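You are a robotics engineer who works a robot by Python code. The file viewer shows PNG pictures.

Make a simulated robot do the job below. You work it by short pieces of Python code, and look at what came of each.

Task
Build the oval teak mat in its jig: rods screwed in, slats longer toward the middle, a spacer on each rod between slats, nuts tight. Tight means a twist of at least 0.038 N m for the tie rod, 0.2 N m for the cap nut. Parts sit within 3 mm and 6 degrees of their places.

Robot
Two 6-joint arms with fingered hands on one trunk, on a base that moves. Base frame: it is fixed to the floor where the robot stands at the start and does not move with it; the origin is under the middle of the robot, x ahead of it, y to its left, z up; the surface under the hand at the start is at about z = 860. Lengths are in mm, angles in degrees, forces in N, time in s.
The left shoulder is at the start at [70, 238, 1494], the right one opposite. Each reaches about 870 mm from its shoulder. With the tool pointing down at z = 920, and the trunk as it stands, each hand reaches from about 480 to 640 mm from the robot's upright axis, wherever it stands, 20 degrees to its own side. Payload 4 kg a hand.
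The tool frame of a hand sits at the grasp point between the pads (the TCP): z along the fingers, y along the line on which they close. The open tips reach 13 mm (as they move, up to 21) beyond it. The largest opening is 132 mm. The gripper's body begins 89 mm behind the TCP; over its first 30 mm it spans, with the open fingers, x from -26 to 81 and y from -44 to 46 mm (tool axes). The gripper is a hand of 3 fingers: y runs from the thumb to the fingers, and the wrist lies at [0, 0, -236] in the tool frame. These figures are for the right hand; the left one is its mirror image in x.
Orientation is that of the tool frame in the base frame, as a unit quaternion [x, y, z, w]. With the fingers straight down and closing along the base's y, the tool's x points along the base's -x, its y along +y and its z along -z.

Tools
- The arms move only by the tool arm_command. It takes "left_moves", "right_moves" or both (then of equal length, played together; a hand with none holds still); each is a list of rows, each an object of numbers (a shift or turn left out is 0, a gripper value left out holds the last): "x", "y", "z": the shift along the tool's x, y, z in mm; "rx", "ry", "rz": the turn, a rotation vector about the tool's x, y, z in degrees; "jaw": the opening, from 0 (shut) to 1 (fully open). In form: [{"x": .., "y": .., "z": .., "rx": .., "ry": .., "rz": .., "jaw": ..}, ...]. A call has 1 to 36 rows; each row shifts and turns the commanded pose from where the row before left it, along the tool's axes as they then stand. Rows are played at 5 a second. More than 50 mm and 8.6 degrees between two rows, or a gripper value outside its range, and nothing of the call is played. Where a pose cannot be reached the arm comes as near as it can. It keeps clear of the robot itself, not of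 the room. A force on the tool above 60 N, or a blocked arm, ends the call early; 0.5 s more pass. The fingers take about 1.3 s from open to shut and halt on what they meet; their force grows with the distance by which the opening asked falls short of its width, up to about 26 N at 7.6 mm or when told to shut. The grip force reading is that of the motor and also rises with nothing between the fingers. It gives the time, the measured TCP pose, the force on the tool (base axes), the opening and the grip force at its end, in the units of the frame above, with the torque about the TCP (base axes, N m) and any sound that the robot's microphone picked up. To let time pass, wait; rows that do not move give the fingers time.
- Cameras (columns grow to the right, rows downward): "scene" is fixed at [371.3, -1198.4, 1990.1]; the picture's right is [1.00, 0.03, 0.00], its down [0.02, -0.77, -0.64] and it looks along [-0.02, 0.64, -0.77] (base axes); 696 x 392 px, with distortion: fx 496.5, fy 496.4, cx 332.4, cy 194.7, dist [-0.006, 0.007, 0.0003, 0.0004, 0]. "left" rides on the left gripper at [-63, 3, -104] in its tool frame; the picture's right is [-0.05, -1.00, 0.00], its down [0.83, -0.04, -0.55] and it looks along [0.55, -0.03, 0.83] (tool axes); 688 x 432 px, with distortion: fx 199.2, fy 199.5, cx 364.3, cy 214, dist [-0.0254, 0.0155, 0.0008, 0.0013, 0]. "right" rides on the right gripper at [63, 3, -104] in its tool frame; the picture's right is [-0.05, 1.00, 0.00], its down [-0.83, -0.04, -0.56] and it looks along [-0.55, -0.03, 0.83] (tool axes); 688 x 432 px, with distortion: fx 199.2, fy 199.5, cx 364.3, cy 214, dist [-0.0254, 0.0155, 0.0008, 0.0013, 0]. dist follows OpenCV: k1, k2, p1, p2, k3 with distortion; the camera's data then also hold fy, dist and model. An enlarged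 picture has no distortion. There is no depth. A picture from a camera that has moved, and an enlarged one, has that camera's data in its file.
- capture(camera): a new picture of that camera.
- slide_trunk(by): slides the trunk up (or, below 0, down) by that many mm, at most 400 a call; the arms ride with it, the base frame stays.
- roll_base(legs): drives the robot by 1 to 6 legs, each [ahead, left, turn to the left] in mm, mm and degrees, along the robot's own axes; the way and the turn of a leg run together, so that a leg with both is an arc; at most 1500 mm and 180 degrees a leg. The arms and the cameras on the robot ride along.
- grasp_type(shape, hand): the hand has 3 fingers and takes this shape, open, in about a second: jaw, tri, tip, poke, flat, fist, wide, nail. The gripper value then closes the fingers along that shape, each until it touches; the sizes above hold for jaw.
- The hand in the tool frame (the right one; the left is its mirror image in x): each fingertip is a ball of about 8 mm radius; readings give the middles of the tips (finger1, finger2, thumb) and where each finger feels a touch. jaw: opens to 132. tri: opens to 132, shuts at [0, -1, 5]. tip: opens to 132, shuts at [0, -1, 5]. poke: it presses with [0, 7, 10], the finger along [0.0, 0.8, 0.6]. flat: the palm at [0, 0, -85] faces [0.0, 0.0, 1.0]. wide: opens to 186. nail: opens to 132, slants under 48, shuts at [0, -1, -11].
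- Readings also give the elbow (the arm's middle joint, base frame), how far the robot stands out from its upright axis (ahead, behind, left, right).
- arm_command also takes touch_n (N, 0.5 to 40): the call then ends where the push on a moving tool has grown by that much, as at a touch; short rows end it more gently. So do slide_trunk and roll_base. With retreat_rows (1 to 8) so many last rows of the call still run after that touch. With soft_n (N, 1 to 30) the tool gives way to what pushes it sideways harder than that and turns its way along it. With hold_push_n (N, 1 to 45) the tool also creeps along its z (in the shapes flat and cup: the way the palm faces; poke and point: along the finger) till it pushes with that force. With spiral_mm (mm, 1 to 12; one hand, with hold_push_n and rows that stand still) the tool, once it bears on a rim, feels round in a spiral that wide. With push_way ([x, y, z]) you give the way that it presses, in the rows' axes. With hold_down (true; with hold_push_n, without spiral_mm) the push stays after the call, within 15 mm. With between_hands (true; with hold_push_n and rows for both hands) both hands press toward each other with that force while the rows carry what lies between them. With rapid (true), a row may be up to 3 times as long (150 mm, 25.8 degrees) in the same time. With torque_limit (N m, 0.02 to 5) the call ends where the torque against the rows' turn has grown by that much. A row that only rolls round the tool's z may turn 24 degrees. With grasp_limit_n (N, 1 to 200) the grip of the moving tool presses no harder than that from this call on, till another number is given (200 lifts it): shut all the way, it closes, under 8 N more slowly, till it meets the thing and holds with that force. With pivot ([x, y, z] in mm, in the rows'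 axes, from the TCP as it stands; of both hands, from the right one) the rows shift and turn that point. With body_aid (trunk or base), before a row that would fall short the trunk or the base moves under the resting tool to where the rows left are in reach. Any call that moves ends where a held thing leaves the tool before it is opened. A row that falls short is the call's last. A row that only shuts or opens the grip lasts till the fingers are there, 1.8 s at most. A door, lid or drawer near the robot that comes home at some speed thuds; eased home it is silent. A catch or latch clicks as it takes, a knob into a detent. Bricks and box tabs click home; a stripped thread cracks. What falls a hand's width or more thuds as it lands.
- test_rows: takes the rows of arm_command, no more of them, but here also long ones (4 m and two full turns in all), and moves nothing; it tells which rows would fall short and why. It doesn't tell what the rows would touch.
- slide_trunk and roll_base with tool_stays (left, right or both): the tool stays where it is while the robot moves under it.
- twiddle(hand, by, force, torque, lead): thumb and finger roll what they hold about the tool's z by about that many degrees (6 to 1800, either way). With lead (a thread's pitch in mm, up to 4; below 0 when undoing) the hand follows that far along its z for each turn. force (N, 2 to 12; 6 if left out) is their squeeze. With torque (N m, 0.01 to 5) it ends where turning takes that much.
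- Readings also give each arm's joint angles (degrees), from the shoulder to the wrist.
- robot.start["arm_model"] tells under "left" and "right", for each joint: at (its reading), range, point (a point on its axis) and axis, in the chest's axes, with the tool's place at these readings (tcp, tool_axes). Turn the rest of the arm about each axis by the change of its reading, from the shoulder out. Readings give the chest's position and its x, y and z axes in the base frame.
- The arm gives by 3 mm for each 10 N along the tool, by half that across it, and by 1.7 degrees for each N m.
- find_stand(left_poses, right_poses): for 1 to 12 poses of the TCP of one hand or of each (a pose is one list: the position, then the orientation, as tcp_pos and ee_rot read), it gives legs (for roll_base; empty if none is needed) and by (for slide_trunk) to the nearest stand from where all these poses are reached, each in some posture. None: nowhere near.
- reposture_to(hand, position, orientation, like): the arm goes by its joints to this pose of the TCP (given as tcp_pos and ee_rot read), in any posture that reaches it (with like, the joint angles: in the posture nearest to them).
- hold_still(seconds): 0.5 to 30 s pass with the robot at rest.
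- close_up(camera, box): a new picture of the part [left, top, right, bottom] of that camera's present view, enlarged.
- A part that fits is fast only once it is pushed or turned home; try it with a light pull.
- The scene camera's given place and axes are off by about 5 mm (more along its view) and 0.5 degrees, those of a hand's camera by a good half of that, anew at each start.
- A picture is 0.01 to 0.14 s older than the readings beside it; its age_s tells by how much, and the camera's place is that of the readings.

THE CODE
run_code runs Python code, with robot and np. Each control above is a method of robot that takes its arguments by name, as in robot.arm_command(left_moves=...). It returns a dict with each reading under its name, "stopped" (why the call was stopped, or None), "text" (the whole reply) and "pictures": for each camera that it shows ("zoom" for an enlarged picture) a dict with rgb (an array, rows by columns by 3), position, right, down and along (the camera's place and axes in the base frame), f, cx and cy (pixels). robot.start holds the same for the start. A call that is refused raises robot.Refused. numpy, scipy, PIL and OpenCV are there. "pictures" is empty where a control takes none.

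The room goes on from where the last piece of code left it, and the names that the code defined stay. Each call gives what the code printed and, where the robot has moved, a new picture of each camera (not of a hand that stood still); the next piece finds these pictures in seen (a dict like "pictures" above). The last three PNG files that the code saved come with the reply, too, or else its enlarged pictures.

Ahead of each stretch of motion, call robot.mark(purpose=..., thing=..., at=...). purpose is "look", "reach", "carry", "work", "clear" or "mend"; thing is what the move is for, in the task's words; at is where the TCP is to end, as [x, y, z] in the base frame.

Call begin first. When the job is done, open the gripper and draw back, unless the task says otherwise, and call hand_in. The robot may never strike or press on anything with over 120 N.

Request:
begin()

```text
The code runs in /workdir/runs/start0.
clock: 0.0
left_tcp_pos: [529.5, 268.4, 1025.2]
left_ee_rot: [0.0, 1.0, 0.002, -0.001]
left_force: [0.2, 0.7, 0.4]
left_moment: [0.0, 0.05, -0.01]
left_opening: 131.9
left_grasp_force: 0.0
left_shape: jaw
left_fingertips: [[-11.8, 74.2, 5.1], [11.9, 74.6, 4.5], [0.0, -74.7, 3.2]]
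left_joint angles: [21.6, 4.7, 0.0, 84.0, 4.5, -105.5, 89.5]
left_elbow: [215.0, 263.3, 1208.7]
right_tcp_pos: [437.7, -579.2, 1101.8]
right_ee_rot: [-0.001, 1.0, 0.001, -0.001]
right_force: [-1.0, 0.0, -0.2]
right_moment: [0.02, 0.02, 0.01]
right_opening: 131.8
right_grasp_force: 0.0
right_shape: jaw
right_fingertips: [[12.0, 74.3, 5.3], [-12.1, 73.9, 5.3], [-0.4, -75.4, 3.7]]
right_joint angles: [8.5, 58.8, 0.0, 81.3, 58.0, -93.9, -97.5]
right_elbow: [126.8, -511.9, 1334.0]
trunk travel left (down, up): [-940.0, 0.0]
robot x, y, heading: [0.4, -0.6, -0.0]
stands out: [617.0, 235.0, 351.0, 665.0]
chest position: [4.8, -1.2, 1494.4]
chest axes: [[1.0, 0.0, -0.0023], [0.0, 1.0, 0.0011], [0.0023, -0.0011, 1.0]]
at 0 s; pictures: scene, right, left
```

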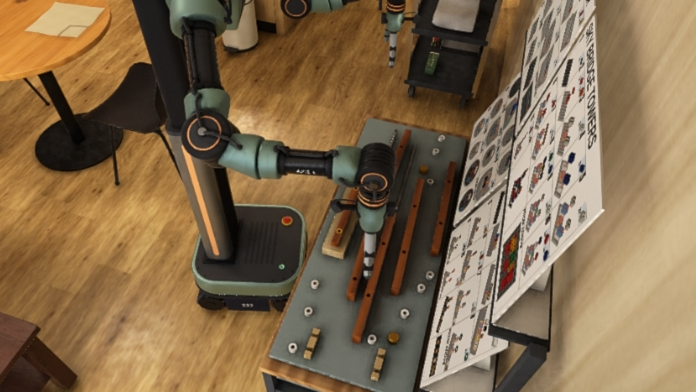

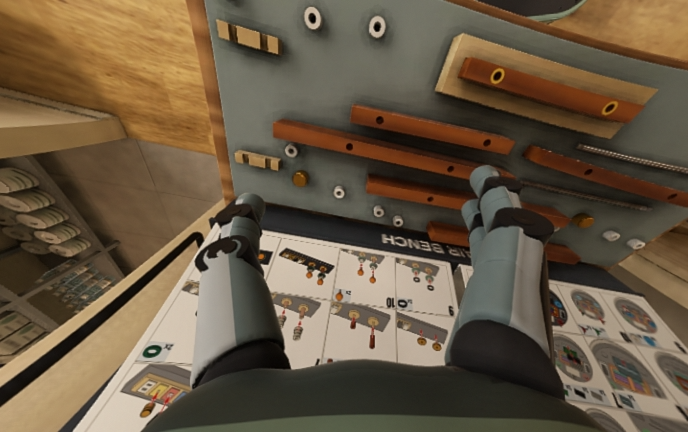

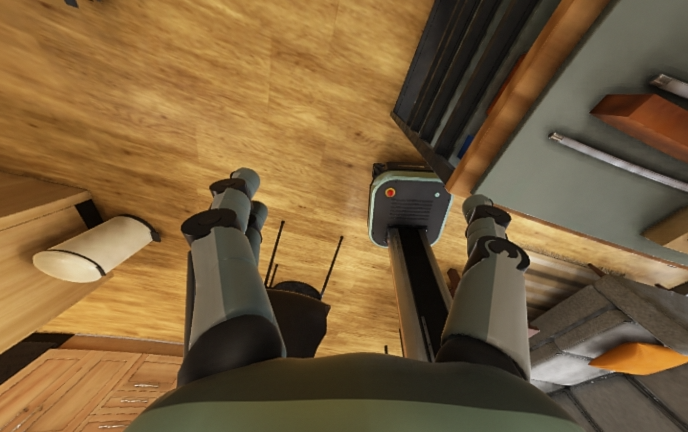

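```python
import numpy as np, cv2, json
from PIL import Image
print(robot.start.keys())
for k,v in robot.start.items():
    if k not in('pictures','text'): print(k, v)
for k,p in robot.start['pictures'].items():
    print(k,{a:(b if a!='rgb' else b.shape) for a,b in p.items()})
r=robot.close_up(camera='scene',box=[250,100,480,392])
print(r['text'])
p=r['pictures']['zoom']; print({a:(b if a!='rgb' else b.shape) for a,b in p.items()})
```

```text
dict_keys(['stopped', 'text', 'clock', 'left_tcp_pos', 'left_ee_rot', 'left_force', 'left_moment', 'left_opening', 'left_grasp_force', 'left_shape', 'left_fingertips', 'left_joint angles', 'left_elbow', 'right_tcp_pos', 'right_ee_rot', 'right_force', 'right_moment', 'right_opening', 'right_grasp_force', 'right_shape', 'right_fingertips', 'right_joint angles', 'right_elbow', 'trunk travel left (down, up)', 'robot x, y, heading', 'stands out', 'chest position', 'chest axes', 'pictures', 'arm_model'])
stopped None
clock 0.0
left_tcp_pos [529.5, 268.4, 1025.2]
left_ee_rot [0.0, 1.0, 0.002, -0.001]
left_force [0.2, 0.7, 0.4]
left_moment [0.0, 0.05, -0.01]
left_opening 131.9
left_grasp_force 0.0
left_shape jaw
left_fingertips [[-11.8, 74.2, 5.1], [11.9, 74.6, 4.5], [0.0, -74.7, 3.2]]
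left_joint angles [21.6, 4.7, 0.0, 84.0, 4.5, -105.5, 89.5]
left_elbow [215.0, 263.3, 1208.7]
right_tcp_pos [437.7, -579.2, 1101.8]
right_ee_rot [-0.001, 1.0, 0.001, -0.001]
right_force [-1.0, 0.0, -0.2]
right_moment [0.02, 0.02, 0.01]
right_opening 131.8
right_grasp_force 0.0
right_shape jaw
right_fingertips [[12.0, 74.3, 5.3], [-12.1, 73.9, 5.3], [-0.4, -75.4, 3.7]]
right_joint angles [8.5, 58.8, 0.0, 81.3, 58.0, -93.9, -97.5]
right_elbow [126.8, -511.9, 1334.0]
trunk travel left (down, up) [-940.0, 0.0]
robot x, y, heading [0.4, -0.6, -0.0]
stands out [617.0, 235.0, 351.0, 665.0]
chest position [4.8, -1.2, 1494.4]
chest axes [[1.0, 0.0, -0.0023], [0.0, 1.0, 0.0011], [0.0023, -0.0011, 1.0]]
arm_model {'left': {'at': [21.56, 4.65, 0.0, 83.98, 4.5, -105.48, 89.49], 'range': [[-66.0, 170.0], [-23.0, 147.0], [0.0, 0.0], [2.0, 144.0], [-164.0, 164.0], [-115.0, 115.0], [-172.0, 172.0]], 'point': [[66.5, 169.5, 0.4], [66.5, 239.3, 0.3], [102.0, 247.0, -88.7], [212.4, 264.9, -285.5], [317.7, 268.2, -286.9], [524.2, 270.1, -228.9], [524.4, 270.0, -283.9]], 'axis': [[0.0, -1.0, 0.0011], [0.9292, 0.0004, 0.3697], [0.0, 0.0, 0.0], [0.03, -0.9968, -0.0743], [-0.9627, -0.0088, -0.2705], [0.0088, -1.0, 0.0012], [-0.0037, 0.0012, 1.0]], 'slides': [False, False, False, False, False, False, False], 'tcp': [525.0, 269.8, -465.2], 'tool_axes': [[-1.0, 0.0001, -0.0037], [0.0001, 1.0, -0.0012], [0.0037, -0.0012, -1.0]]}, 'right': {'at': [8.52, 58.78, 0.0, 81.28, 57.97, -93.87, -97.49], 'range': [[-66.0, 170.0], [-23.0, 147.0], [0.0, 0.0], [2.0, 144.0], [-164.0, 164.0], [-115.0, 115.0], [-172.0, 172.0]], 'point': [[66.5, -166.3, 0.8], [66.5, -236.1, 0.8], [74.0, -318.4, -48.4], [121.1, -510.4, -158.6], [218.8, -548.7, -167.3], [430.9, -576.5, -152.0], [431.1, -576.6, -207.0]], 'axis': [[0.0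, -1.0, 0.0011], [-0.9886, -0.0002, -0.1505], [0.0, 0.0, 0.0], [-0.1287, -0.5175, 0.846], [0.989, -0.1295, 0.0712], [-0.1299, -0.9915, 0.0007], [0.0036, -0.0011, -1.0]], 'slides': [False, False, False, False, False, False, False], 'tcp': [431.8, -576.8, -388.3], 'tool_axes': [[-1.0, -0.0005, -0.0036], [-0.0005, 1.0, -0.0011], [0.0036, -0.0011, -1.0]]}}
scene {'position': array([  371.3, -1198.4,  1990.1]), 'right': array([0.9996, 0.0274, 0.    ]), 'down': array([ 0.021 , -0.7664, -0.642 ]), 'along': array([-0.0176,  0.6417, -0.7667]), 'f': 496.5, 'cx': 332.4, 'cy': 194.7, 'fy': 496.4, 'dist': array([-0.006 ,  0.007 ,  0.0003,  0.0004,  0.    ]), 'model': 'radial', 'age_s': 0.111, 'rgb': (392, 696, 3)}
right {'position': array([ 374.3, -575.9, 1206.7]), 'right': array([5.240e-02, 9.986e-01, 3.000e-04]), 'down': array([ 0.8315, -0.0438,  0.5538]), 'along': array([ 0.553 , -0.0287, -0.8327]), 'f': 199.2, 'cx': 364.3, 'cy': 214.0, 'fy': 199.5, 'dist': array([-0.0254,  0.0155,  0.0008,  0.0013,  0.    ]), 'model': 'radial', 'age_s': 0.05, 'rgb': (432, 688, 3)}
left {'position': array([ 592.3,  270.3, 1131.4]), 'right': array([ 5.140e-02, -9.987e-01, -4.000e-04]), 'down': array([-0.8303, -0.0429,  0.5556]), 'along': array([-0.5549, -0.0282, -0.8314]), 'f': 199.2, 'cx': 364.3, 'cy': 214.0, 'fy': 199.5, 'dist': array([-0.0254,  0.0155,  0.0008,  0.0013,  0.    ]), 'model': 'radial', 'age_s': 0.042, 'rgb': (432, 688, 3)}
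1.33 times; it has an f, cx and cy of its own
{'position': array([  371.3, -1198.4,  1990.1]), 'right': array([0.9996, 0.0274, 0.    ]), 'down': array([ 0.021 , -0.7664, -0.642 ]), 'along': array([-0.0176,  0.6417, -0.7667]), 'f': 661.7, 'cx': 304.5, 'cy': 126.2, 'age_s': 0.111, 'rgb': (390, 696, 3)}
at 0 s; pictures: 002_zoom.png
```

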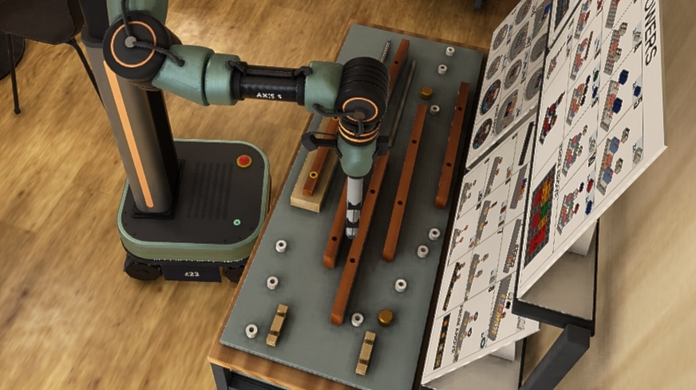

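```python
import os
def zoom(cam,box,name=None):
    r=robot.close_up(camera=cam,box=box); p=r['pictures']['zoom']
    if name: Image.fromarray(p['rgb']).save(name)
    return p
Z={}
Z['s1']=zoom('scene',[350,110,490,189],'a1.png')
Z['s2']=zoom('scene',[320,180,470,265],'a2.png')
Z['s3']=zoom('scene',[265,265,465,378],'a3.png')
```

```text
at 0 s; pictures: a1.png, a2.png, a3.png
```

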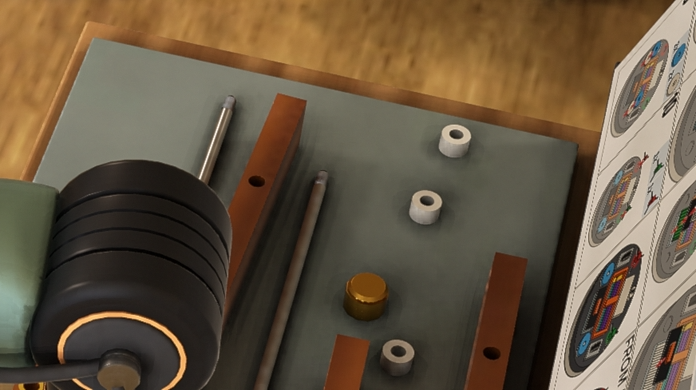

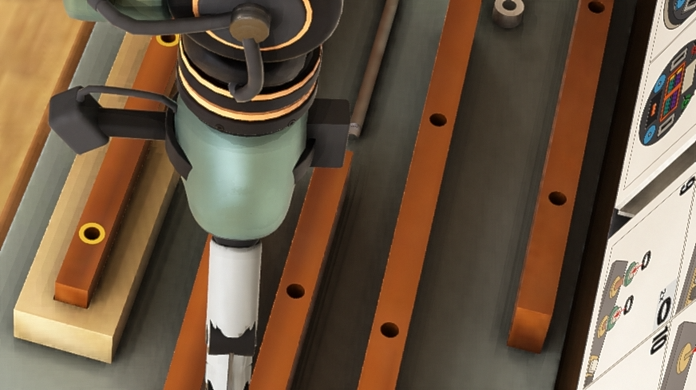

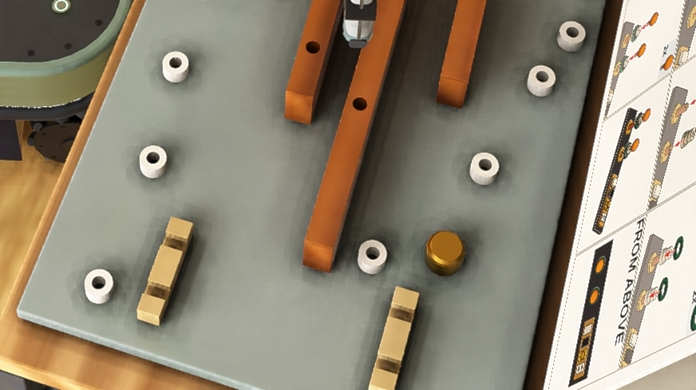

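```python
Z['r1']=zoom('right',[430,15,688,175],'b1.png')
Z['r2']=zoom('right',[200,0,460,160],'b2.png')
Z['r3']=zoom('right',[470,130,688,270],'b3.png')
```

```text
at 0 s; pictures: b1.png, b2.png, b3.png
```

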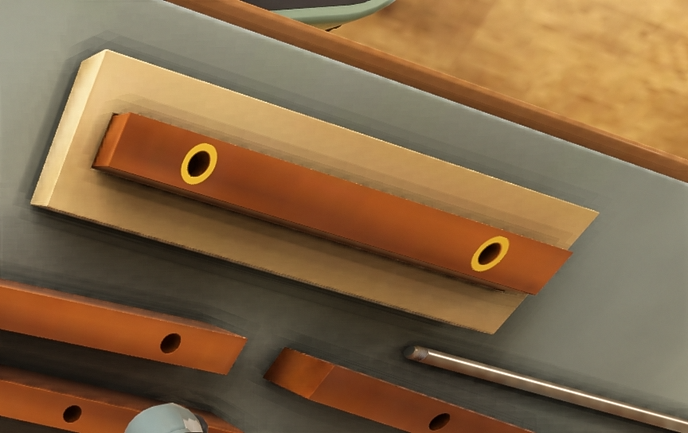

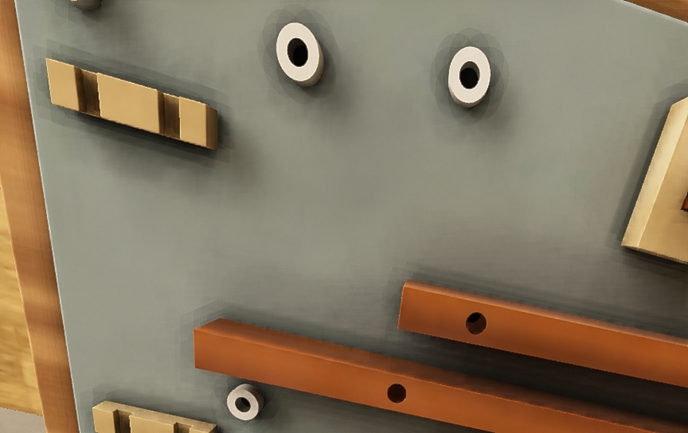

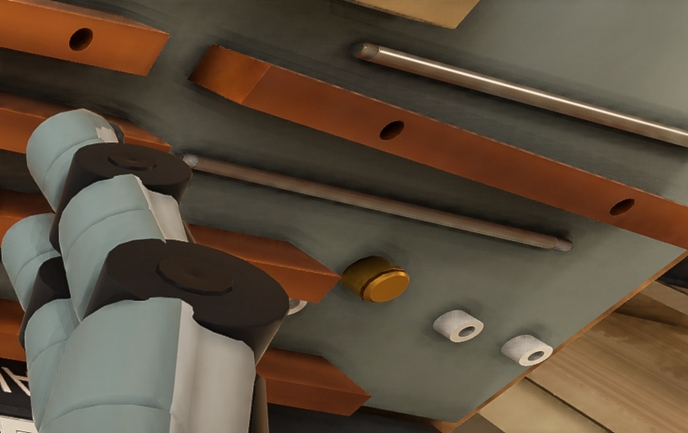

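```python
def proj(p,P):
    P=np.asarray(P,float); d=P-p['position']
    x=d@p['right']; y=d@p['down']; z=d@p['along']
    xn=x/z; yn=y/z
    if 'dist' in p and p['dist'] is not None:
        k1,k2,p1,p2,k3=p['dist']; r2=xn*xn+yn*yn
        s=1+k1*r2+k2*r2*r2+k3*r2**3
        xn,yn=xn*s+2*p1*xn*yn+p2*(r2+2*xn*xn), yn*s+p1*(r2+2*yn*yn)+2*p2*xn*yn
    u=p['f']*xn+p['cx']; v=p.get('fy',p['f'])*yn+p['cy']
    return np.stack([u,v],-1), z
def ray(p,u,v):
    xn=(u-p['cx'])/p['f']; yn=(v-p['cy'])/p.get('fy',p['f'])
    if 'dist' in p and p['dist'] is not None:
        K=np.array([[p['f'],0,p['cx']],[0,p.get('fy',p['f']),p['cy']],[0,0,1]])
        o=cv2.undistortPointsIter(np.array([[[u,v]]],float),K,np.array(p['dist']),None,None,(3,50,1e-9))[0,0]; xn,yn=o
    d=p['along']+xn*p['right']+yn*p['down']; return d/np.linalg.norm(d)
def onz(p,u,v,z):
    d=ray(p,u,v); t=(z-p['position'][2])/d[2]; return p['position']+t*d
def tri(obs):
    A=np.zeros((3,3));b=np.zeros(3)
    for p,u,v in obs:
        d=ray(p,u,v); M=np.eye(3)-np.outer(d,d); A+=M;b+=M@p['position']
    X=np.linalg.solve(A,b)
    return X,[float(np.linalg.norm(np.cross(ray(p,u,v),X-p['position']))) for p,u,v in obs]
def ortho(ps,x0,x1,y0,y1,z,s):
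    # picture: up = +x , left = +y
    xs=x1-(np.arange(int((x1-x0)*s))+.5)/s; ys=y1-(np.arange(int((y1-y0)*s))+.5)/s
    X,Y=np.meshgrid(xs,ys,indexing='ij'); P=np.stack([X,Y,np.full_like(X,z)],-1)
    out=np.zeros(X.shape+(3,),np.uint8); best=np.full(X.shape,-1.)
    for p in ps:
        uv,dz=proj(p,P); h,w=p['rgb'].shape[:2]
        m=np.minimum(np.minimum(uv[...,0],w-1-uv[...,0]),np.minimum(uv[...,1],h-1-uv[...,1]))
        m=np.where(dz>0,m,-1)
        im=cv2.remap(np.ascontiguousarray(p['rgb']),uv[...,0].astype('f4'),uv[...,1].astype('f4'),cv2.INTER_LINEAR)
        k=(m>best)&(m>=0); out[k]=im[k]; best[k]=m[k]
    return out
def grid(im,x0,x1,y0,y1,s,step=50):
    im=im.copy()
    for x in np.arange(np.ceil(x0/step)*step,x1,step):
        r=int((x1-x)*s); im[r,::6]=(0,255,255); cv2.putText(im,str(int(x)),(2,r-2),0,0.4,(255,255,0),1)
    for y in np.arange(np.ceil(y0/step)*step,y1,step):
        c=int((y1-y)*s); 
        if c<im.shape[1]: im[::6,c]=(0,255,255); cv2.putText(im,str(int(y)),(c+2,12),0,0.4,(255,255,0),1)
    return im
SC=[]
for l in (255,360):
    for t in range(105,340,55):
        SC.append(zoom('scene',[l,t,l+116,t+65]))
RC=[]
for l in range(180,600,130):
    for t in (0,80,160):
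        RC.append(zoom('right',[min(l,688-150),t,min(l,688-150)+150,t+94]))
bx=(200,750,-850,200)
Image.fromarray(grid(ortho(SC,*bx,860,1.4),*bx,1.4)).save('o1.png')
Image.fromarray(grid(ortho(RC,*bx,860,1.4),*bx,1.4)).save('o2.png')
```

```text
Traceback (most recent call last):
  File "code4", line 55, in <module>
    Image.fromarray(grid(ortho(SC,*bx,860,1.4),*bx,1.4)).save('o1.png')
                    ~~~~^^^^^^^^^^^^^^^^^^^^^^^^^^^^^^^
  File "code4", line 41, in grid
    r=int((x1-x)*s); im[r,::6]=(0,255,255); cv2.putText(im,str(int(x)),(2,r-2),0,0.4,(255,255,0),1)
                     ~~^^^^^^^
IndexError: index 770 is out of bounds for axis 0 with size 770
at 0 s; pictures: 028_zoom.png, 029_zoom.png, 030_zoom.png
```

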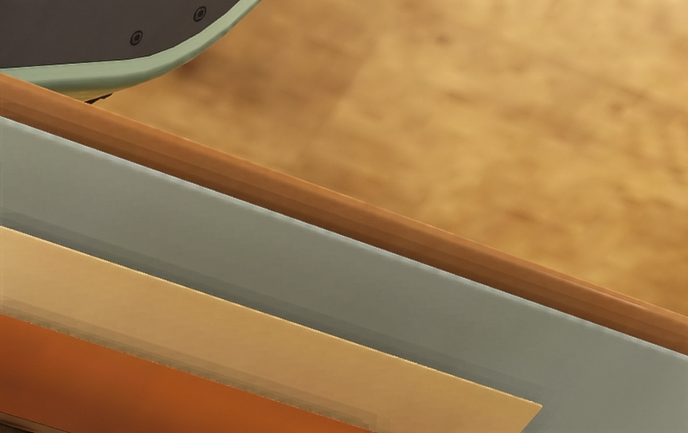

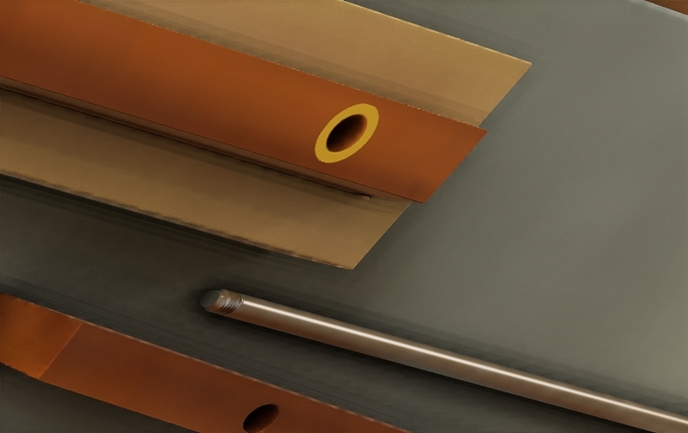

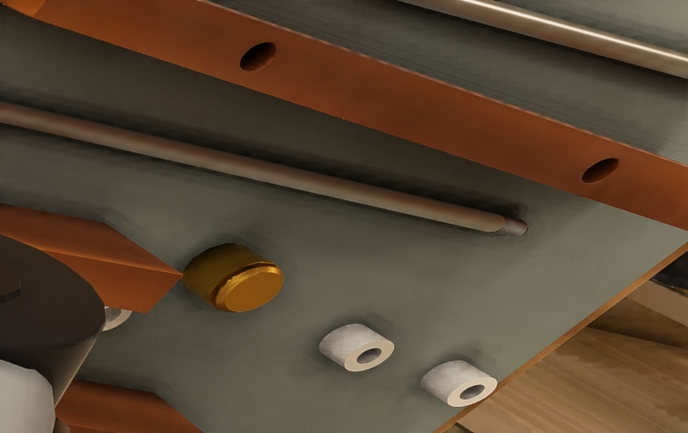

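```python
def grid(im,x0,x1,y0,y1,s,step=50):
    im=im.copy()
    for x in np.arange(np.ceil(x0/step)*step,x1,step):
        r=int((x1-x)*s)
        if r<im.shape[0]: im[r,::6]=(0,255,255); cv2.putText(im,str(int(x)),(2,r-2),0,0.4,(255,255,0),1)
    for y in np.arange(np.ceil(y0/step)*step,y1,step):
        c=int((y1-y)*s); 
        if c<im.shape[1]: im[::6,c]=(0,255,255); cv2.putText(im,str(int(y)),(c+2,12),0,0.4,(255,255,0),1)
    return im
bx=(200,750,-850,200)
Image.fromarray(grid(ortho(SC,*bx,860,1.4),*bx,1.4)).save('o1.png')
Image.fromarray(grid(ortho(RC,*bx,860,1.4),*bx,1.4)).save('o2.png')
```

```text
at 0 s; pictures: o1.png, o2.png
```

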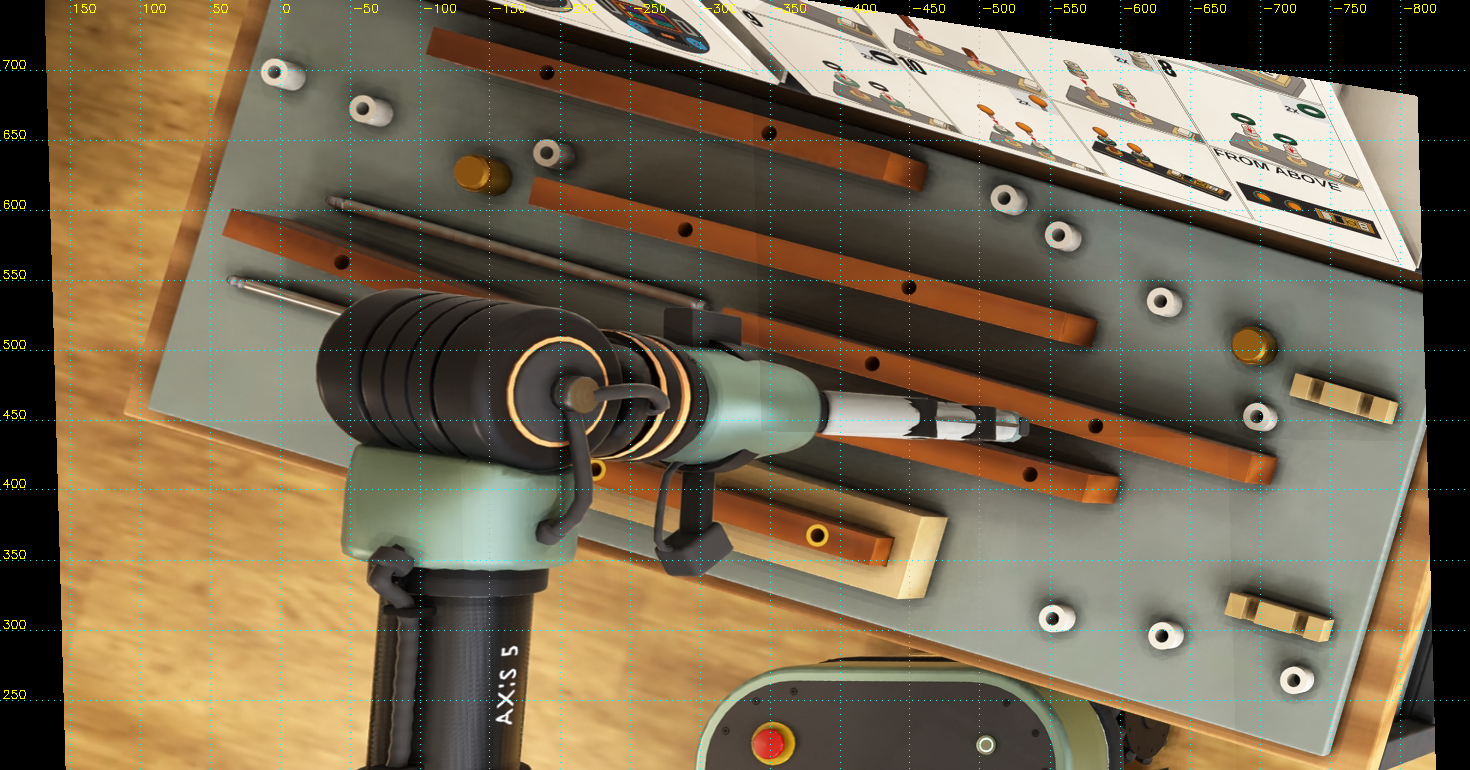

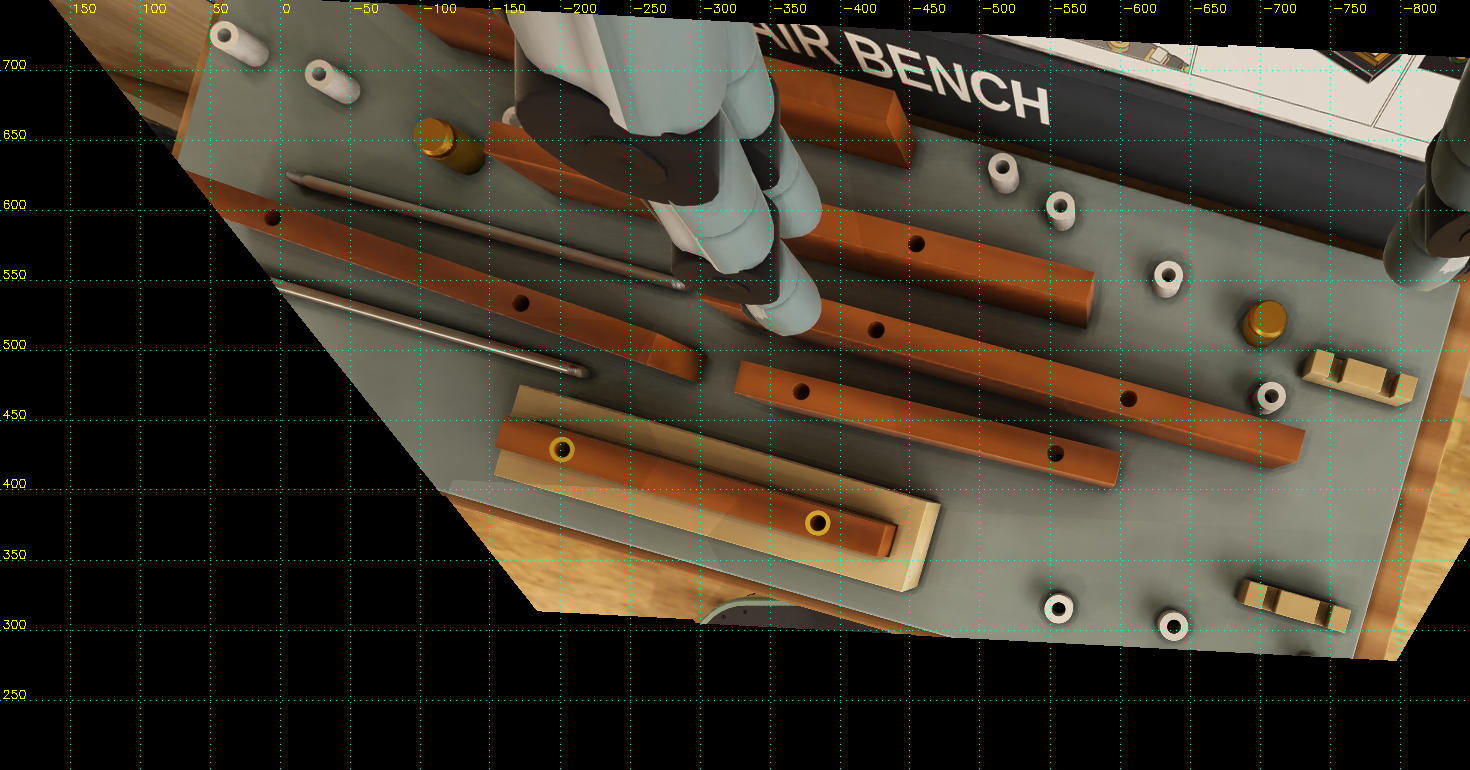

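```python
S0=robot.start['pictures']['scene']; R0=robot.start['pictures']['right']; L0=robot.start['pictures']['left']
def o2w(c,r,bx=(200,750,-850,200),s=1.4,z=860): return np.array([bx[1]-(r+.5)/s, bx[3]-(c+.5)/s, z])
def tri2(list_cp):
    A=np.zeros((3,3));b=np.zeros(3);ds=[]
    for c,P in list_cp:
        d=P-c; d=d/np.linalg.norm(d); M=np.eye(3)-np.outer(d,d); A+=M;b+=M@c; ds.append((c,d))
    X=np.linalg.solve(A,b); return X,[np.linalg.norm(np.cross(d,X-c)) for c,d in ds]
pairs={'insR':((817,535),(818,523)),'insL':((594,469),(562,449)),'Dr':((1030,474),(1055,453)),'Cr':((1096,426),(1129,398.5)),'Cl':((872,363.5),(876,330)),
'Br':((909,287),(916,243.5)),'El':((342,262),(273,217)),'sp1':((274,72),(224,35)),'sp2':((363,108),(319,73)),'sp4':((1004,198),(1002,167)),'sp5':((1058,235),(1060,206)),'sp6':((1160,300),(1168,275)),'sp7':((1257,416),(1271,396)),'sp8':((1052,618),(1058,609)),'sp9':((1162,635),(1174,626)),
'nut1':((471,171),(431,135)),'nut2':((1247,344),(1269,318)),'jigcorner':((946,518),(940,505)),'matcorner':((1330,756),(1330,756))}
for k,(a,b) in pairs.items():
    X,e=tri2([(S0['position'],o2w(*a)),(R0['position'],o2w(*b))]); print(k,X.round(1),np.round(e,1))
def zoomat(cam,p0,P,half,name=None):
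    uv,_=proj(p0,P); h,w=p0['rgb'].shape[:2]; hh=half*h/w
    return zoom(cam,[float(uv[0]-half),float(uv[1]-hh),float(uv[0]+half),float(uv[1]+hh)],name)
zoom('left',[500,40,688,200],'c1.png')
zoom('right',[440,30,555,102],'c2.png')
zoom('right',[510,120,625,192],'c3.png')
```

```text
insR [ 371.8 -389.2  867.8] [4.3 4.3]
insL [ 411.  -320.3  970.4] [0.7 0.7]
Dr [ 414.9 -557.6  899.5] [5.4 5.4]
Cr [ 448.  -604.5  903.4] [5.8 5.8]
Cl [ 487.9 -454.4  913.8] [5.7 5.7]
Br [ 540.1 -478.4  912.9] [6.1 6.1]
El [ 549.6 -116.8  931.7] [1.1 1.1]
sp1 [685.5 -34.3 899.1] [3. 3.]
sp2 [660.4 -96.2 900.1] [3.2 3.2]
sp4 [ 607.7 -524.9  882.7] [6.5 6.5]
sp5 [ 582.6 -562.6  881.1] [6.3 6.3]
sp6 [ 538.1 -634.   877.6] [6. 6.]
sp7 [ 456.9 -703.3  875.4] [5.7 5.7]
sp8 [ 311.9 -555.5  864.6] [3.5 3.5]
sp9 [ 300.6 -636.5  869.9] [4. 4.]
nut1 [ 615.5 -176.8  907.1] [3.6 3.6]
nut2 [ 506.5 -699.2  883.8] [5.7 5.7]
jigcorner [ 384.5 -469.7  851.2] [4.8 4.8]
matcorner [ 209.6 -750.4  860. ] [0. 0.]
at 0 s; pictures: c1.png, c2.png, c3.png
```

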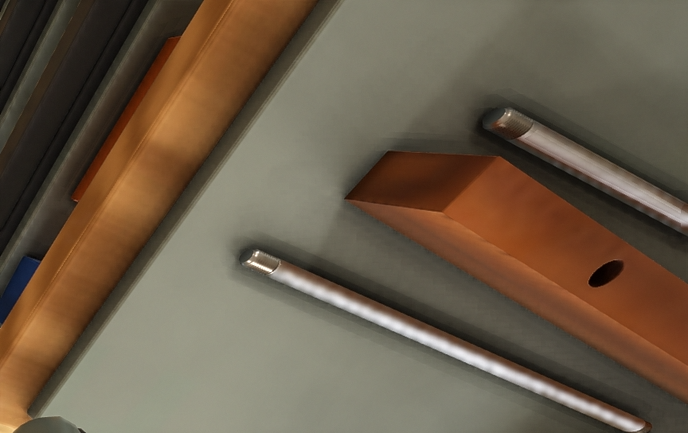

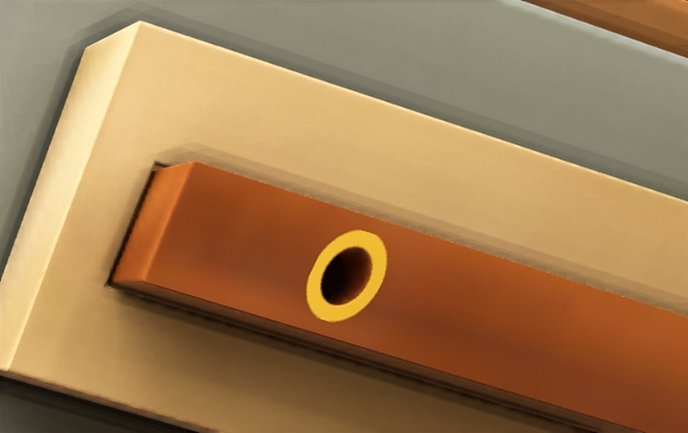

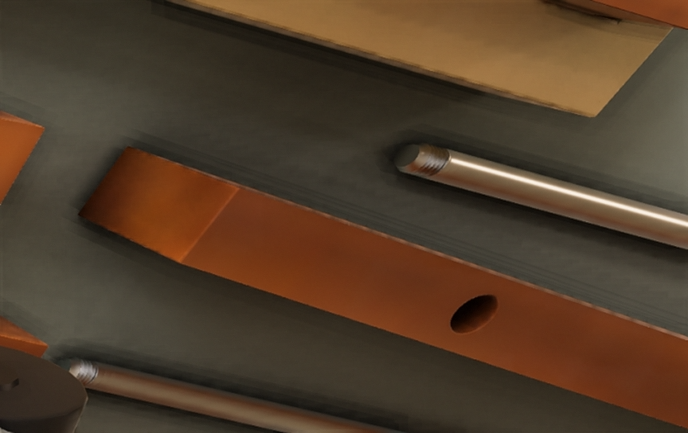

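```python
c1=zoom('left',[500,40,688,200]); c2=zoom('right',[440,30,555,102]); c3=zoom('right',[510,120,625,192])
def height(p,bot,top,z0=860):
    B=onz(p,*bot,z0); d=ray(p,*top); c=p['position']
    t=((B-c)[:2]@d[:2])/(d[:2]@d[:2]); T=c+t*d; return B.round(1),T.round(1)
print(height(c1,(346,198),(444,211)),height(c1,(388,152),(499,156)))
print(height(c3,(80,214),(183,261)),height(c3,(129,147),(239,186)))
print('jig',height(c2,(86,50),(140,21)))
print('base slat',height(c2,(112,285),(145,282),878),height(c2,(162,167),(196,161),878))
Pl=onz(c1,606,273,860)
print(tri2([(c1['position'],Pl),(R0['position'],o2w(273,217))]))
print(tri2([(c1['position'],Pl),(S0['position'],o2w(342,262))]))
Pl=onz(c1,492,119,860)
print('rod1 end',tri2([(c1['position'],Pl),(R0['position'],o2w(288,177))]),tri2([(c1['position'],Pl),(S0['position'],o2w(328,201))]))
Pl=onz(c1,245,257,860)
print('rod2 end',onz(c1,245,257,865),tri2([(c1['position'],Pl),(S0['position'],o2w(228,280))]))
print(onz(c3,406,158,865),onz(c3,74,370,865))
Image.fromarray(c1['rgb']).resize((1376,866),Image.LANCZOS).save('c1.png')
```

```text
(array([574.2,  -5.8, 860. ]), array([574.5,  -5.8, 900.7])) (array([592.6, -11.9, 860. ]), array([593.4, -11.9, 900.6]))
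(array([ 495.7, -304.8,  860. ]), array([ 495.6, -304.8,  900.9])) (array([ 476.9, -298.3,  860. ]), array([ 476.5, -298.2,  899.9]))
jig (array([ 331.6, -454.7,  860. ]), array([ 331.2, -454.9,  888.8]))
base slat (array([ 375.2, -447. ,  878. ]), array([ 374.9, -447. ,  895.9])) (array([ 354.2, -440.6,  878. ]), array([ 354.6, -440.5,  894.4]))
(array([559.7043907 , -78.96635653, 909.70194803]), [np.float64(3.089936198378815), np.float64(3.0899361983789473)])
(array([555.51905695, -88.21306184, 902.65687477]), [np.float64(0.2366149510614867), np.float64(0.23661495106124167)])
rod1 end (array([608.73318908, -31.59948969, 874.97364952]), [np.float64(3.256295562587506), np.float64(3.256295562587312)]) (array([605.5257852 , -40.45285732, 865.68284865]), [np.float64(0.6247500471223505), np.float64(0.6247500471221735)])
rod2 end [547.90430992  29.96151682 865.        ] (array([548.38347115,  30.57761869, 865.73977662]), [np.float64(0.35942798100190726), np.float64(0.3594279810020466)])
[ 482.61153866 -223.23629477  865.        ] [ 543.6884232  -291.69178405  865.        ]
at 0 s; pictures: c1.png
```

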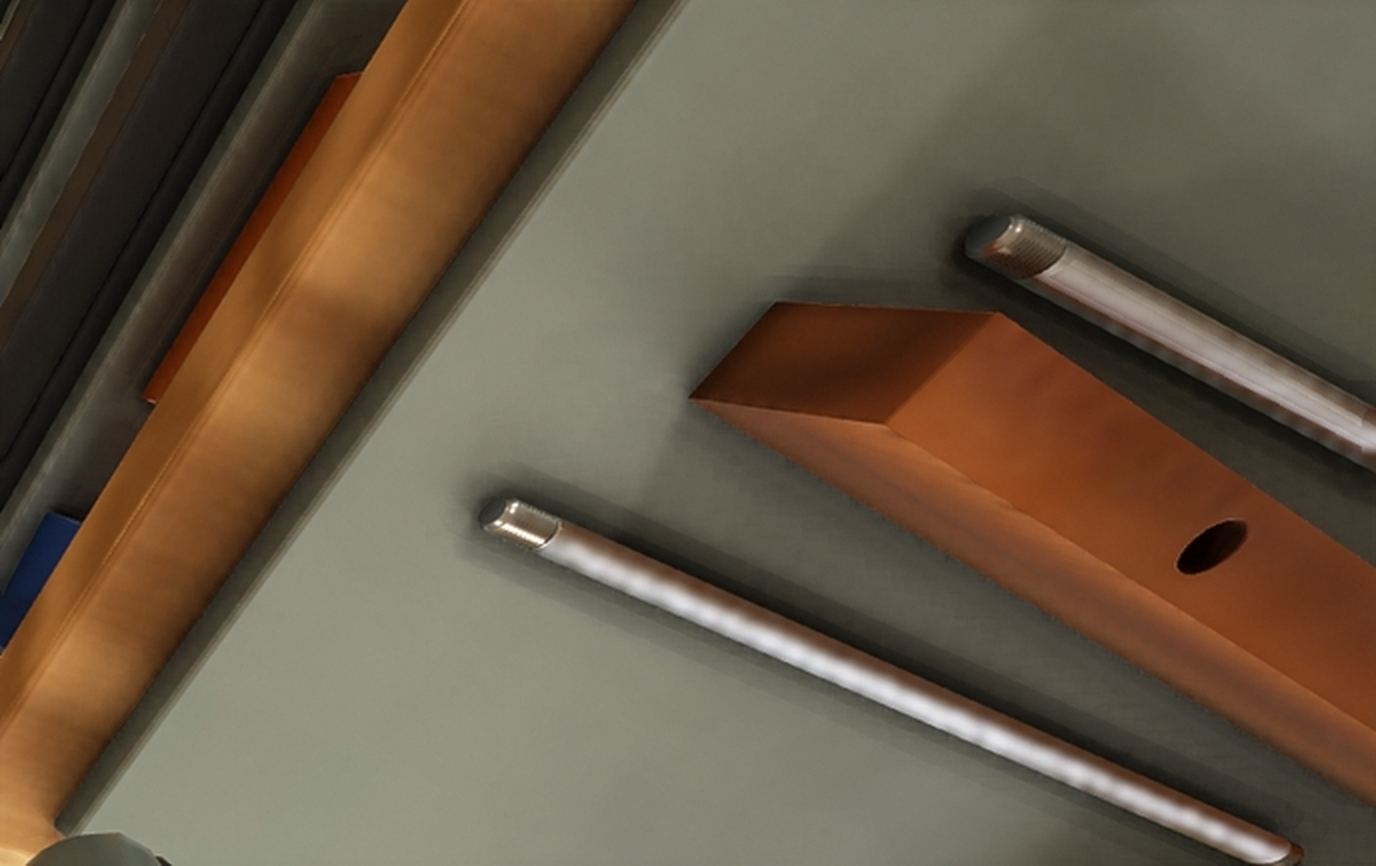

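```python
d1=zoomat('right',R0,[515,-690,870],57,'d1.png')
d2=zoomat('right',R0,[600,-540,870],57,'d2.png')
d3=zoomat('scene',S0,[490,-690,870],58,'d3.png')
for d in (d1,d2,d3): print(d['f'],d['cx'],d['cy'])
```

```text
1188.2 697.1 429.7
1198.3 202.2 217.9
2958.2 16.2 -635.4
at 0 s; pictures: d1.png, d2.png, d3.png
```

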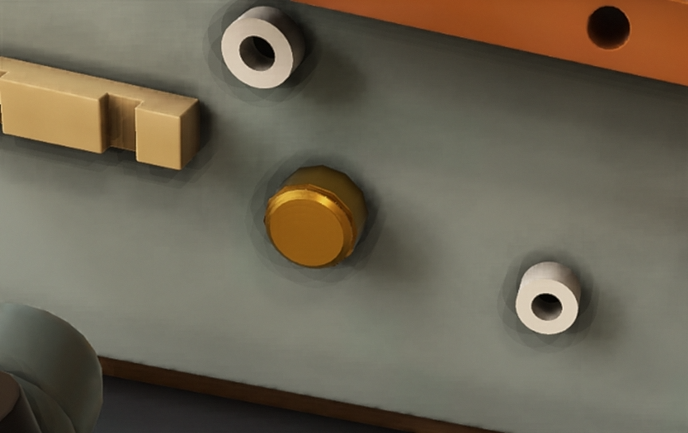

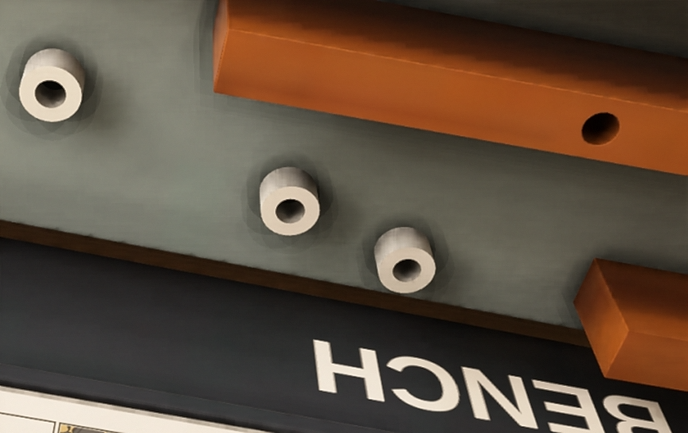

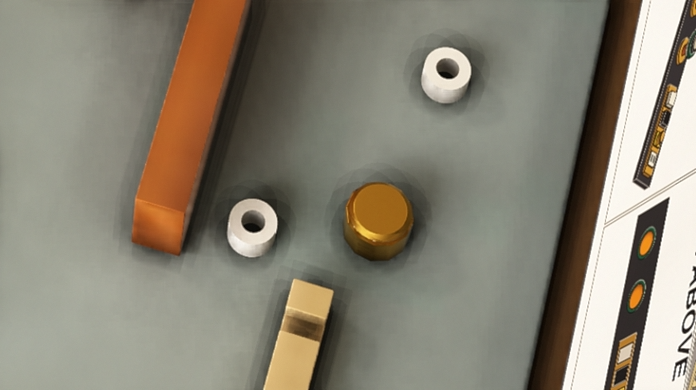

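```python
import time, datetime
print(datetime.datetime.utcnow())
from scipy.spatial.transform import Rotation as Rot
from scipy.optimize import least_squares
AM=robot.start['arm_model']
def rodr(a,t):
    a=np.asarray(a,float); a=a/np.linalg.norm(a); K=np.array([[0,-a[2],a[1]],[a[2],0,-a[0]],[-a[1],a[0],0]])
    return np.eye(3)+np.sin(t)*K+(1-np.cos(t))*K@K
JI=[0,1,3,4,5,6]
def fk(h,q,pts=False):
    m=AM[h]; R=np.eye(3); t=np.zeros(3); P=[];AX=[]
    for k,i in enumerate(JI):
        p=np.array(m['point'][i]); P.append(R@p+t); AX.append(R@np.array(m['axis'][i]))
        Ri=rodr(m['axis'][i],np.radians(q[k]-m['at'][i])); t=t+R@(p-Ri@p); R=R@Ri
    T=R@np.array(m['tcp'])+t; RT=R@np.array(m['tool_axes']).T
    return (T,RT,np.array(P),np.array(AX)) if pts else (T,RT)
def lims(h): return np.array([AM[h]['range'][i] for i in JI])
def ik(h,p,R,q0,it=40):
    q=np.array(q0,float); L=lims(h)
    for _ in range(it):
        T,RT,P,AX=fk(h,q,True)
        e=np.r_[p-T,200*Rot.from_matrix(R@RT.T).as_rotvec()]
        if np.linalg.norm(e)<0.05: break
        J=np.vstack([np.cross(AX,T-P).T,200*AX.T])
        dq=np.degrees(J.T@np.linalg.solve(J@J.T+25*np.eye(6),e)); m=np.abs(dq).max()
        if m>20: dq*=20/m
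        q=np.clip(q+dq,L[:,0],L[:,1])
    T,RT=fk(h,q); e=np.r_[p-T,200*Rot.from_matrix(R@RT.T).as_rotvec()]
    return q,np.linalg.norm(e)
for h in('left','right'):
    q=[AM[h]['at'][i] for i in JI]; print(fk(h,q,True)[2].round(0))
e1=zoomat('scene',S0,[437,-579,1230],110,'e1.png')
e2=zoomat('scene',S0,[529,268,1110],75,'e2.png')
e3=zoom('scene',[400,0,696,392],'e3.png')
```

```text
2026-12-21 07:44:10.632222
[[  66.  170.    0.]
 [  66.  239.    0.]
 [ 212.  265. -286.]
 [ 318.  268. -287.]
 [ 524.  270. -229.]
 [ 524.  270. -284.]]
[[  66. -166.    1.]
 [  66. -236.    1.]
 [ 121. -510. -159.]
 [ 219. -549. -167.]
 [ 431. -576. -152.]
 [ 431. -577. -207.]]
Traceback (most recent call last):
  File "code9", line 34, in <module>
    e2=zoomat('scene',S0,[529,268,1110],75,'e2.png')
  File "code6", line 16, in zoomat
    return zoom(cam,[float(uv[0]-half),float(uv[1]-hh),float(uv[0]+half),float(uv[1]+hh)],name)
  File "code2", line 4, in zoom
    r=robot.close_up(camera=cam,box=box); p=r['pictures']['zoom']
Refused: -18.347569953971032 is not a number from 0 to 392
at 0 s; pictures: e1.png
```

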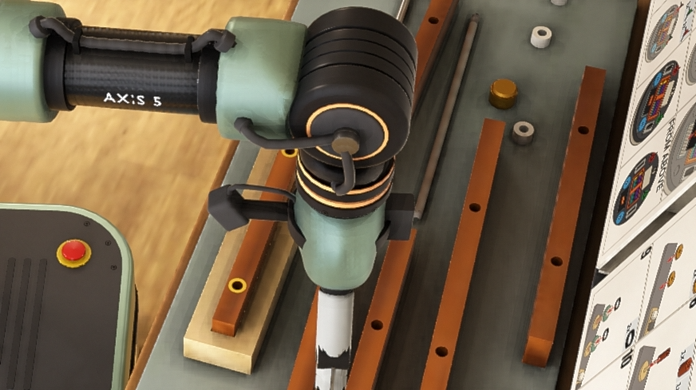

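```python
def zoomat(cam,p0,P,half,name=None):
    uv,_=proj(p0,P); h,w=p0['rgb'].shape[:2]; hh=half*h/w
    u=float(np.clip(uv[0],half,w-half)); v=float(np.clip(uv[1],hh,h-hh))
    return zoom(cam,[max(0,u-half),max(0,v-hh),min(w,u+half),min(h,v+hh)],name)
def plane_view(ps,O,ex,ey,a0,a1,b0,b1,s,step=50):
    # columns along ex (a0..a1), rows along ey (b0..b1)
    A,B=np.meshgrid(a0+(np.arange(int((a1-a0)*s))+.5)/s,b0+(np.arange(int((b1-b0)*s))+.5)/s)
    P=np.asarray(O,float)+A[...,None]*np.asarray(ex,float)+B[...,None]*np.asarray(ey,float)
    out=np.zeros(A.shape+(3,),np.uint8); best=np.full(A.shape,-1.)
    for p in ps:
        uv,dz=proj(p,P); h,w=p['rgb'].shape[:2]
        m=np.minimum(np.minimum(uv[...,0],w-1-uv[...,0]),np.minimum(uv[...,1],h-1-uv[...,1]))
        m=np.where(dz>0,m,-1); sc=np.where(m>=0,m+p['f'],-1)
        im=cv2.remap(np.ascontiguousarray(p['rgb']),uv[...,0].astype('f4'),uv[...,1].astype('f4'),cv2.INTER_CUBIC)
        k=(sc>best)&(m>=0); out[k]=im[k]; best[k]=sc[k]
    if step:
        for a in np.arange(np.ceil(a0/step)*step,a1,step):
            c=int((a-a0)*s)
            if c<out.shape[1]: out[::6,c]=(0,255,255); cv2.putText(out,'%g'%a,(c+2,12),0,0.4,(255,255,0),1)
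        for b in np.arange(np.ceil(b0/step)*step,b1,step):
            r=int((b-b0)*s)
            if r<out.shape[0]: out[r,::6]=(0,255,255); cv2.putText(out,'%g'%b,(2,r-2),0,0.4,(255,255,0),1)
    return out
Image.fromarray(plane_view(SC,[437.7,-579.2,1101.8],[1,0,0],[0,0,-1],-150,100,-340,40,2.5,20)).save('e1.png')
e2=zoomat('scene',S0,[529,268,1110],75,'e2.png')
e3=zoom('scene',[400,0,696,392],'e3.png')
```

```text
at 0 s; pictures: e1.png, e2.png, e3.png
```

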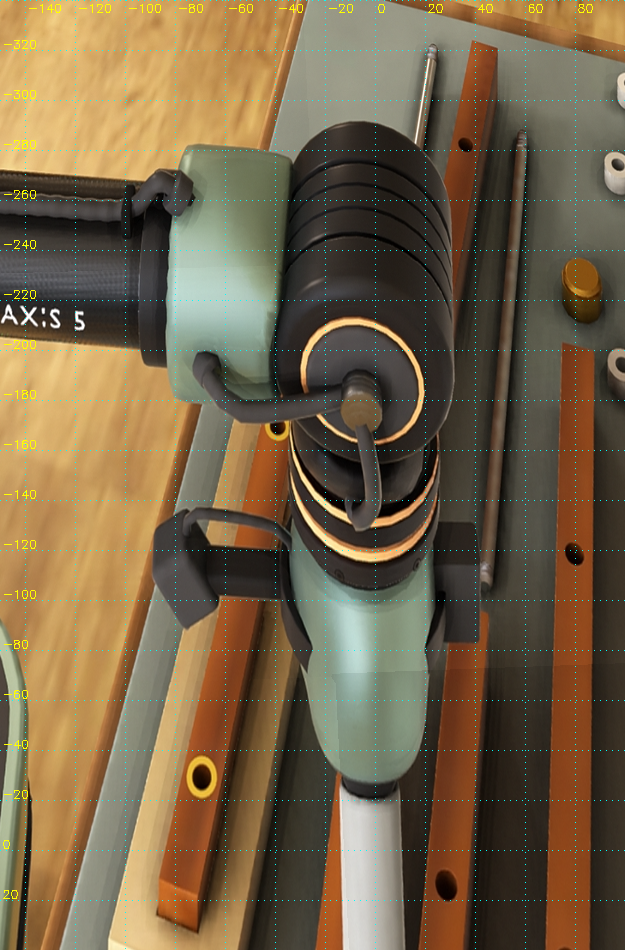

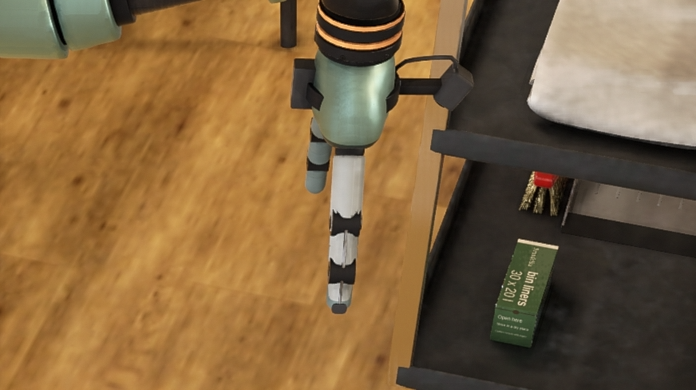

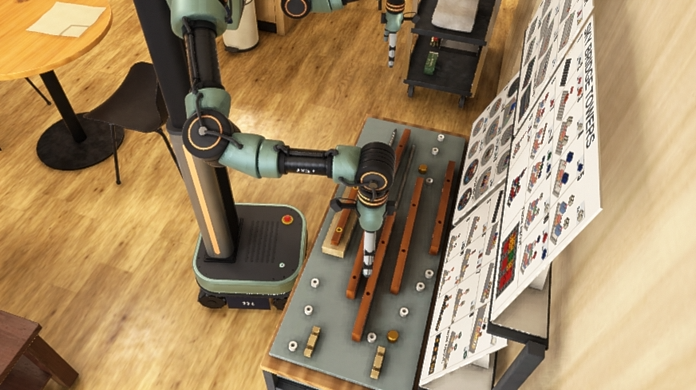

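```python
CH0=np.array([4.4,-0.6,1494.4])
def Rdown(yaw):  # yaw of the tool's x axis in the horizontal plane
    c,s=np.cos(np.radians(yaw)),np.sin(np.radians(yaw)); x=np.array([c,s,0]); z=np.array([0,0,-1.]); return np.column_stack([x,np.cross(z,x),z])
seeds={'right':[[20,10,84,5,-100,-90],[10,58,81,58,-94,-97],[20,90,90,90,-90,-90],[0,30,60,30,-60,0],[40,100,90,100,-90,-90]],
       'left':[[20,10,84,5,-100,90],[10,58,81,58,-94,97],[20,90,90,90,-90,90],[0,30,60,30,-60,0],[40,100,90,100,-90,90]]}
def ikany(h,p,R):
    best=None
    for s in seeds[h]:
        q,e=ik(h,p,R,s)
        if best is None or e<best[1]: best=(q,e)
        if e<0.5: break
    return best
t=time.time()
for z in (870,1160):
    print('z',z,'cols y:',list(range(200,-801,-100)))
    for x in range(750,249,-50):
        row=''
        for y in range(200,-801,-100):
            q,e=ikany('right',np.array([x,y,z])-CH0,Rdown(180))
            row+= ('%4d/%4d/%3d'%(q[1],q[4],q[2]) if e<0.5 else '      .      ')
        print(x,row)
print(time.time()-t)
```

```text
z 870 cols y: [200, 100, 0, -100, -200, -300, -400, -500, -600, -700, -800]
750       .            .            .            .            .            .            .            .            .            .            .      
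700       .            .            .            .            .            .            .            .            .            .            .      
650       .            .            .            .            .            .            .            .            .            .            .      
600       .            .            .            .            .            .            .            .            .            .            .      
550       .            .            .       -12/ -65/ 27  -3/ -71/ 39   6/ -70/ 38  14/ -60/ 15      .            .            .            .      
500       .            .            .       -14/ -75/ 53  -4/ -78/ 60   7/ -77/ 59  17/ -73/ 50  24/ -62/ 21      .            .            .      
450       .            .            .       -17/ -78/ 68  -4/ -81/ 73   8/ -80/ 73  19/ -77/ 65  28/ -70/ 49      .            .            .      
400       .            .            .       -19/ -79/ 79  -5/ -82/ 84   9/ -82/ 83  22/ -77/ 76  32/ -71/ 63  37/ -64/ 33      .            .      
350       .            .            .       -22/ -78/ 88  -6/ -82/ 93  10/ -81/ 92  25/ -76/ 86  36/ -69/ 73  41/ -64/ 50      .            .      
300       .            .            .            .        -7/ -80/100  12/ -79/ 99  29/ -73/ 93  41/ -65/ 80  46/ -61/ 60      .            .      
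250       .            .            .            .        -8/ -77/106  13/ -76/105  32/ -68/ 99  45/ -59/ 86  50/ -55/ 67  49/ -57/ 28      .      
z 1160 cols y: [200, 100, 0, -100, -200, -300, -400, -500, -600, -700, -800]
750       .            .            .            .            .            .            .            .            .            .            .      
700       .            .            .            .        -3/ -89/ 17      .            .            .            .            .            .      
650       .            .       -22/ -93/ 25 -14/-105/ 49  -4/-108/ 56   6/-108/ 55  16/-103/ 45      .            .            .            .      
600       .            .            .       -17/-114/ 69      .            .        20/-112/ 67  29/-105/ 51      .            .            .      
550       .            .            .            .            .            .            .        35/-111/ 69  40/-101/ 45      .            .      
500       .            .            .            .            .            .            .        43/-111/ 83  48/-105/ 64  46/ -86/ 10      .      
450       .            .            .            .            .            .            .        55/-106/ 95  60/-101/ 77  56/ -98/ 47      .      
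400       .            .            .            .            .            .        54/-108/117  82/ -81/105  90/ -73/ 87  68/ -93/ 61      .      
350       .            .            .            .            .            .            .            .            .            .        64/ -89/ 20
300       .            .            .            .            .       132/ -37/143      .            .            .            .       102/ -64/ 41
250       .            .            .            .            .            .            .            .            .            .            .      
21.81731677055359
at 0 s; pictures: none, as the robot has not moved
```

```python
robot.mark(purpose='reach',thing='tie rod',at=[515,-97,868])
r=robot.grasp_type(shape='nail',hand='left'); print(r['text'])
r=robot.grasp_type(shape='tip',hand='right'); print(r['right_fingertips'],r['right_opening'])
ST=r
```

```text
clock: 0.9
left_tcp_pos: [529.6, 268.3, 1025.6]
left_ee_rot: [0.0, 1.0, 0.002, -0.001]
left_force: [0.1, 0.5, 0.0]
left_moment: [0.01, -0.02, 0.0]
left_opening: 131.9
left_grasp_force: 0.1
left_shape: nail
left_fingertips: [[-11.8, 74.2, 5.1], [11.9, 74.6, 4.5], [0.0, -74.7, 3.2]]
left_joint angles: [21.6, 4.6, 0.0, 83.9, 4.4, -105.6, 89.5]
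left_elbow: [214.6, 264.1, 1208.0]
right_tcp_pos: [437.5, -579.6, 1101.7]
right_ee_rot: [-0.001, 1.0, 0.001, -0.001]
right_force: [-0.4, -0.2, -0.2]
right_moment: [-0.02, 0.02, -0.03]
right_opening: 131.8
right_grasp_force: 0.0
right_shape: jaw
right_fingertips: [[12.0, 74.3, 5.3], [-12.1, 73.9, 5.3], [-0.4, -75.4, 3.7]]
right_joint angles: [8.6, 58.7, 0.0, 81.1, 58.0, -94.0, -97.6]
right_elbow: [123.6, -511.5, 1333.9]
trunk travel left (down, up): [-940.0, 0.0]
robot x, y, heading: [0.4, -0.6, -0.0]
stands out: [617.0, 235.0, 351.0, 665.0]
chest position: [4.7, -1.2, 1494.4]
chest axes: [[1.0, 0.0, -0.0023], [0.0, 1.0, 0.0011], [0.0023, -0.0011, 1.0]]
[[12.0, 74.3, 5.3], [-12.1, 73.9, 5.3], [-0.4, -75.4, 3.7]] 131.8
at 2 s; pictures: scene
```

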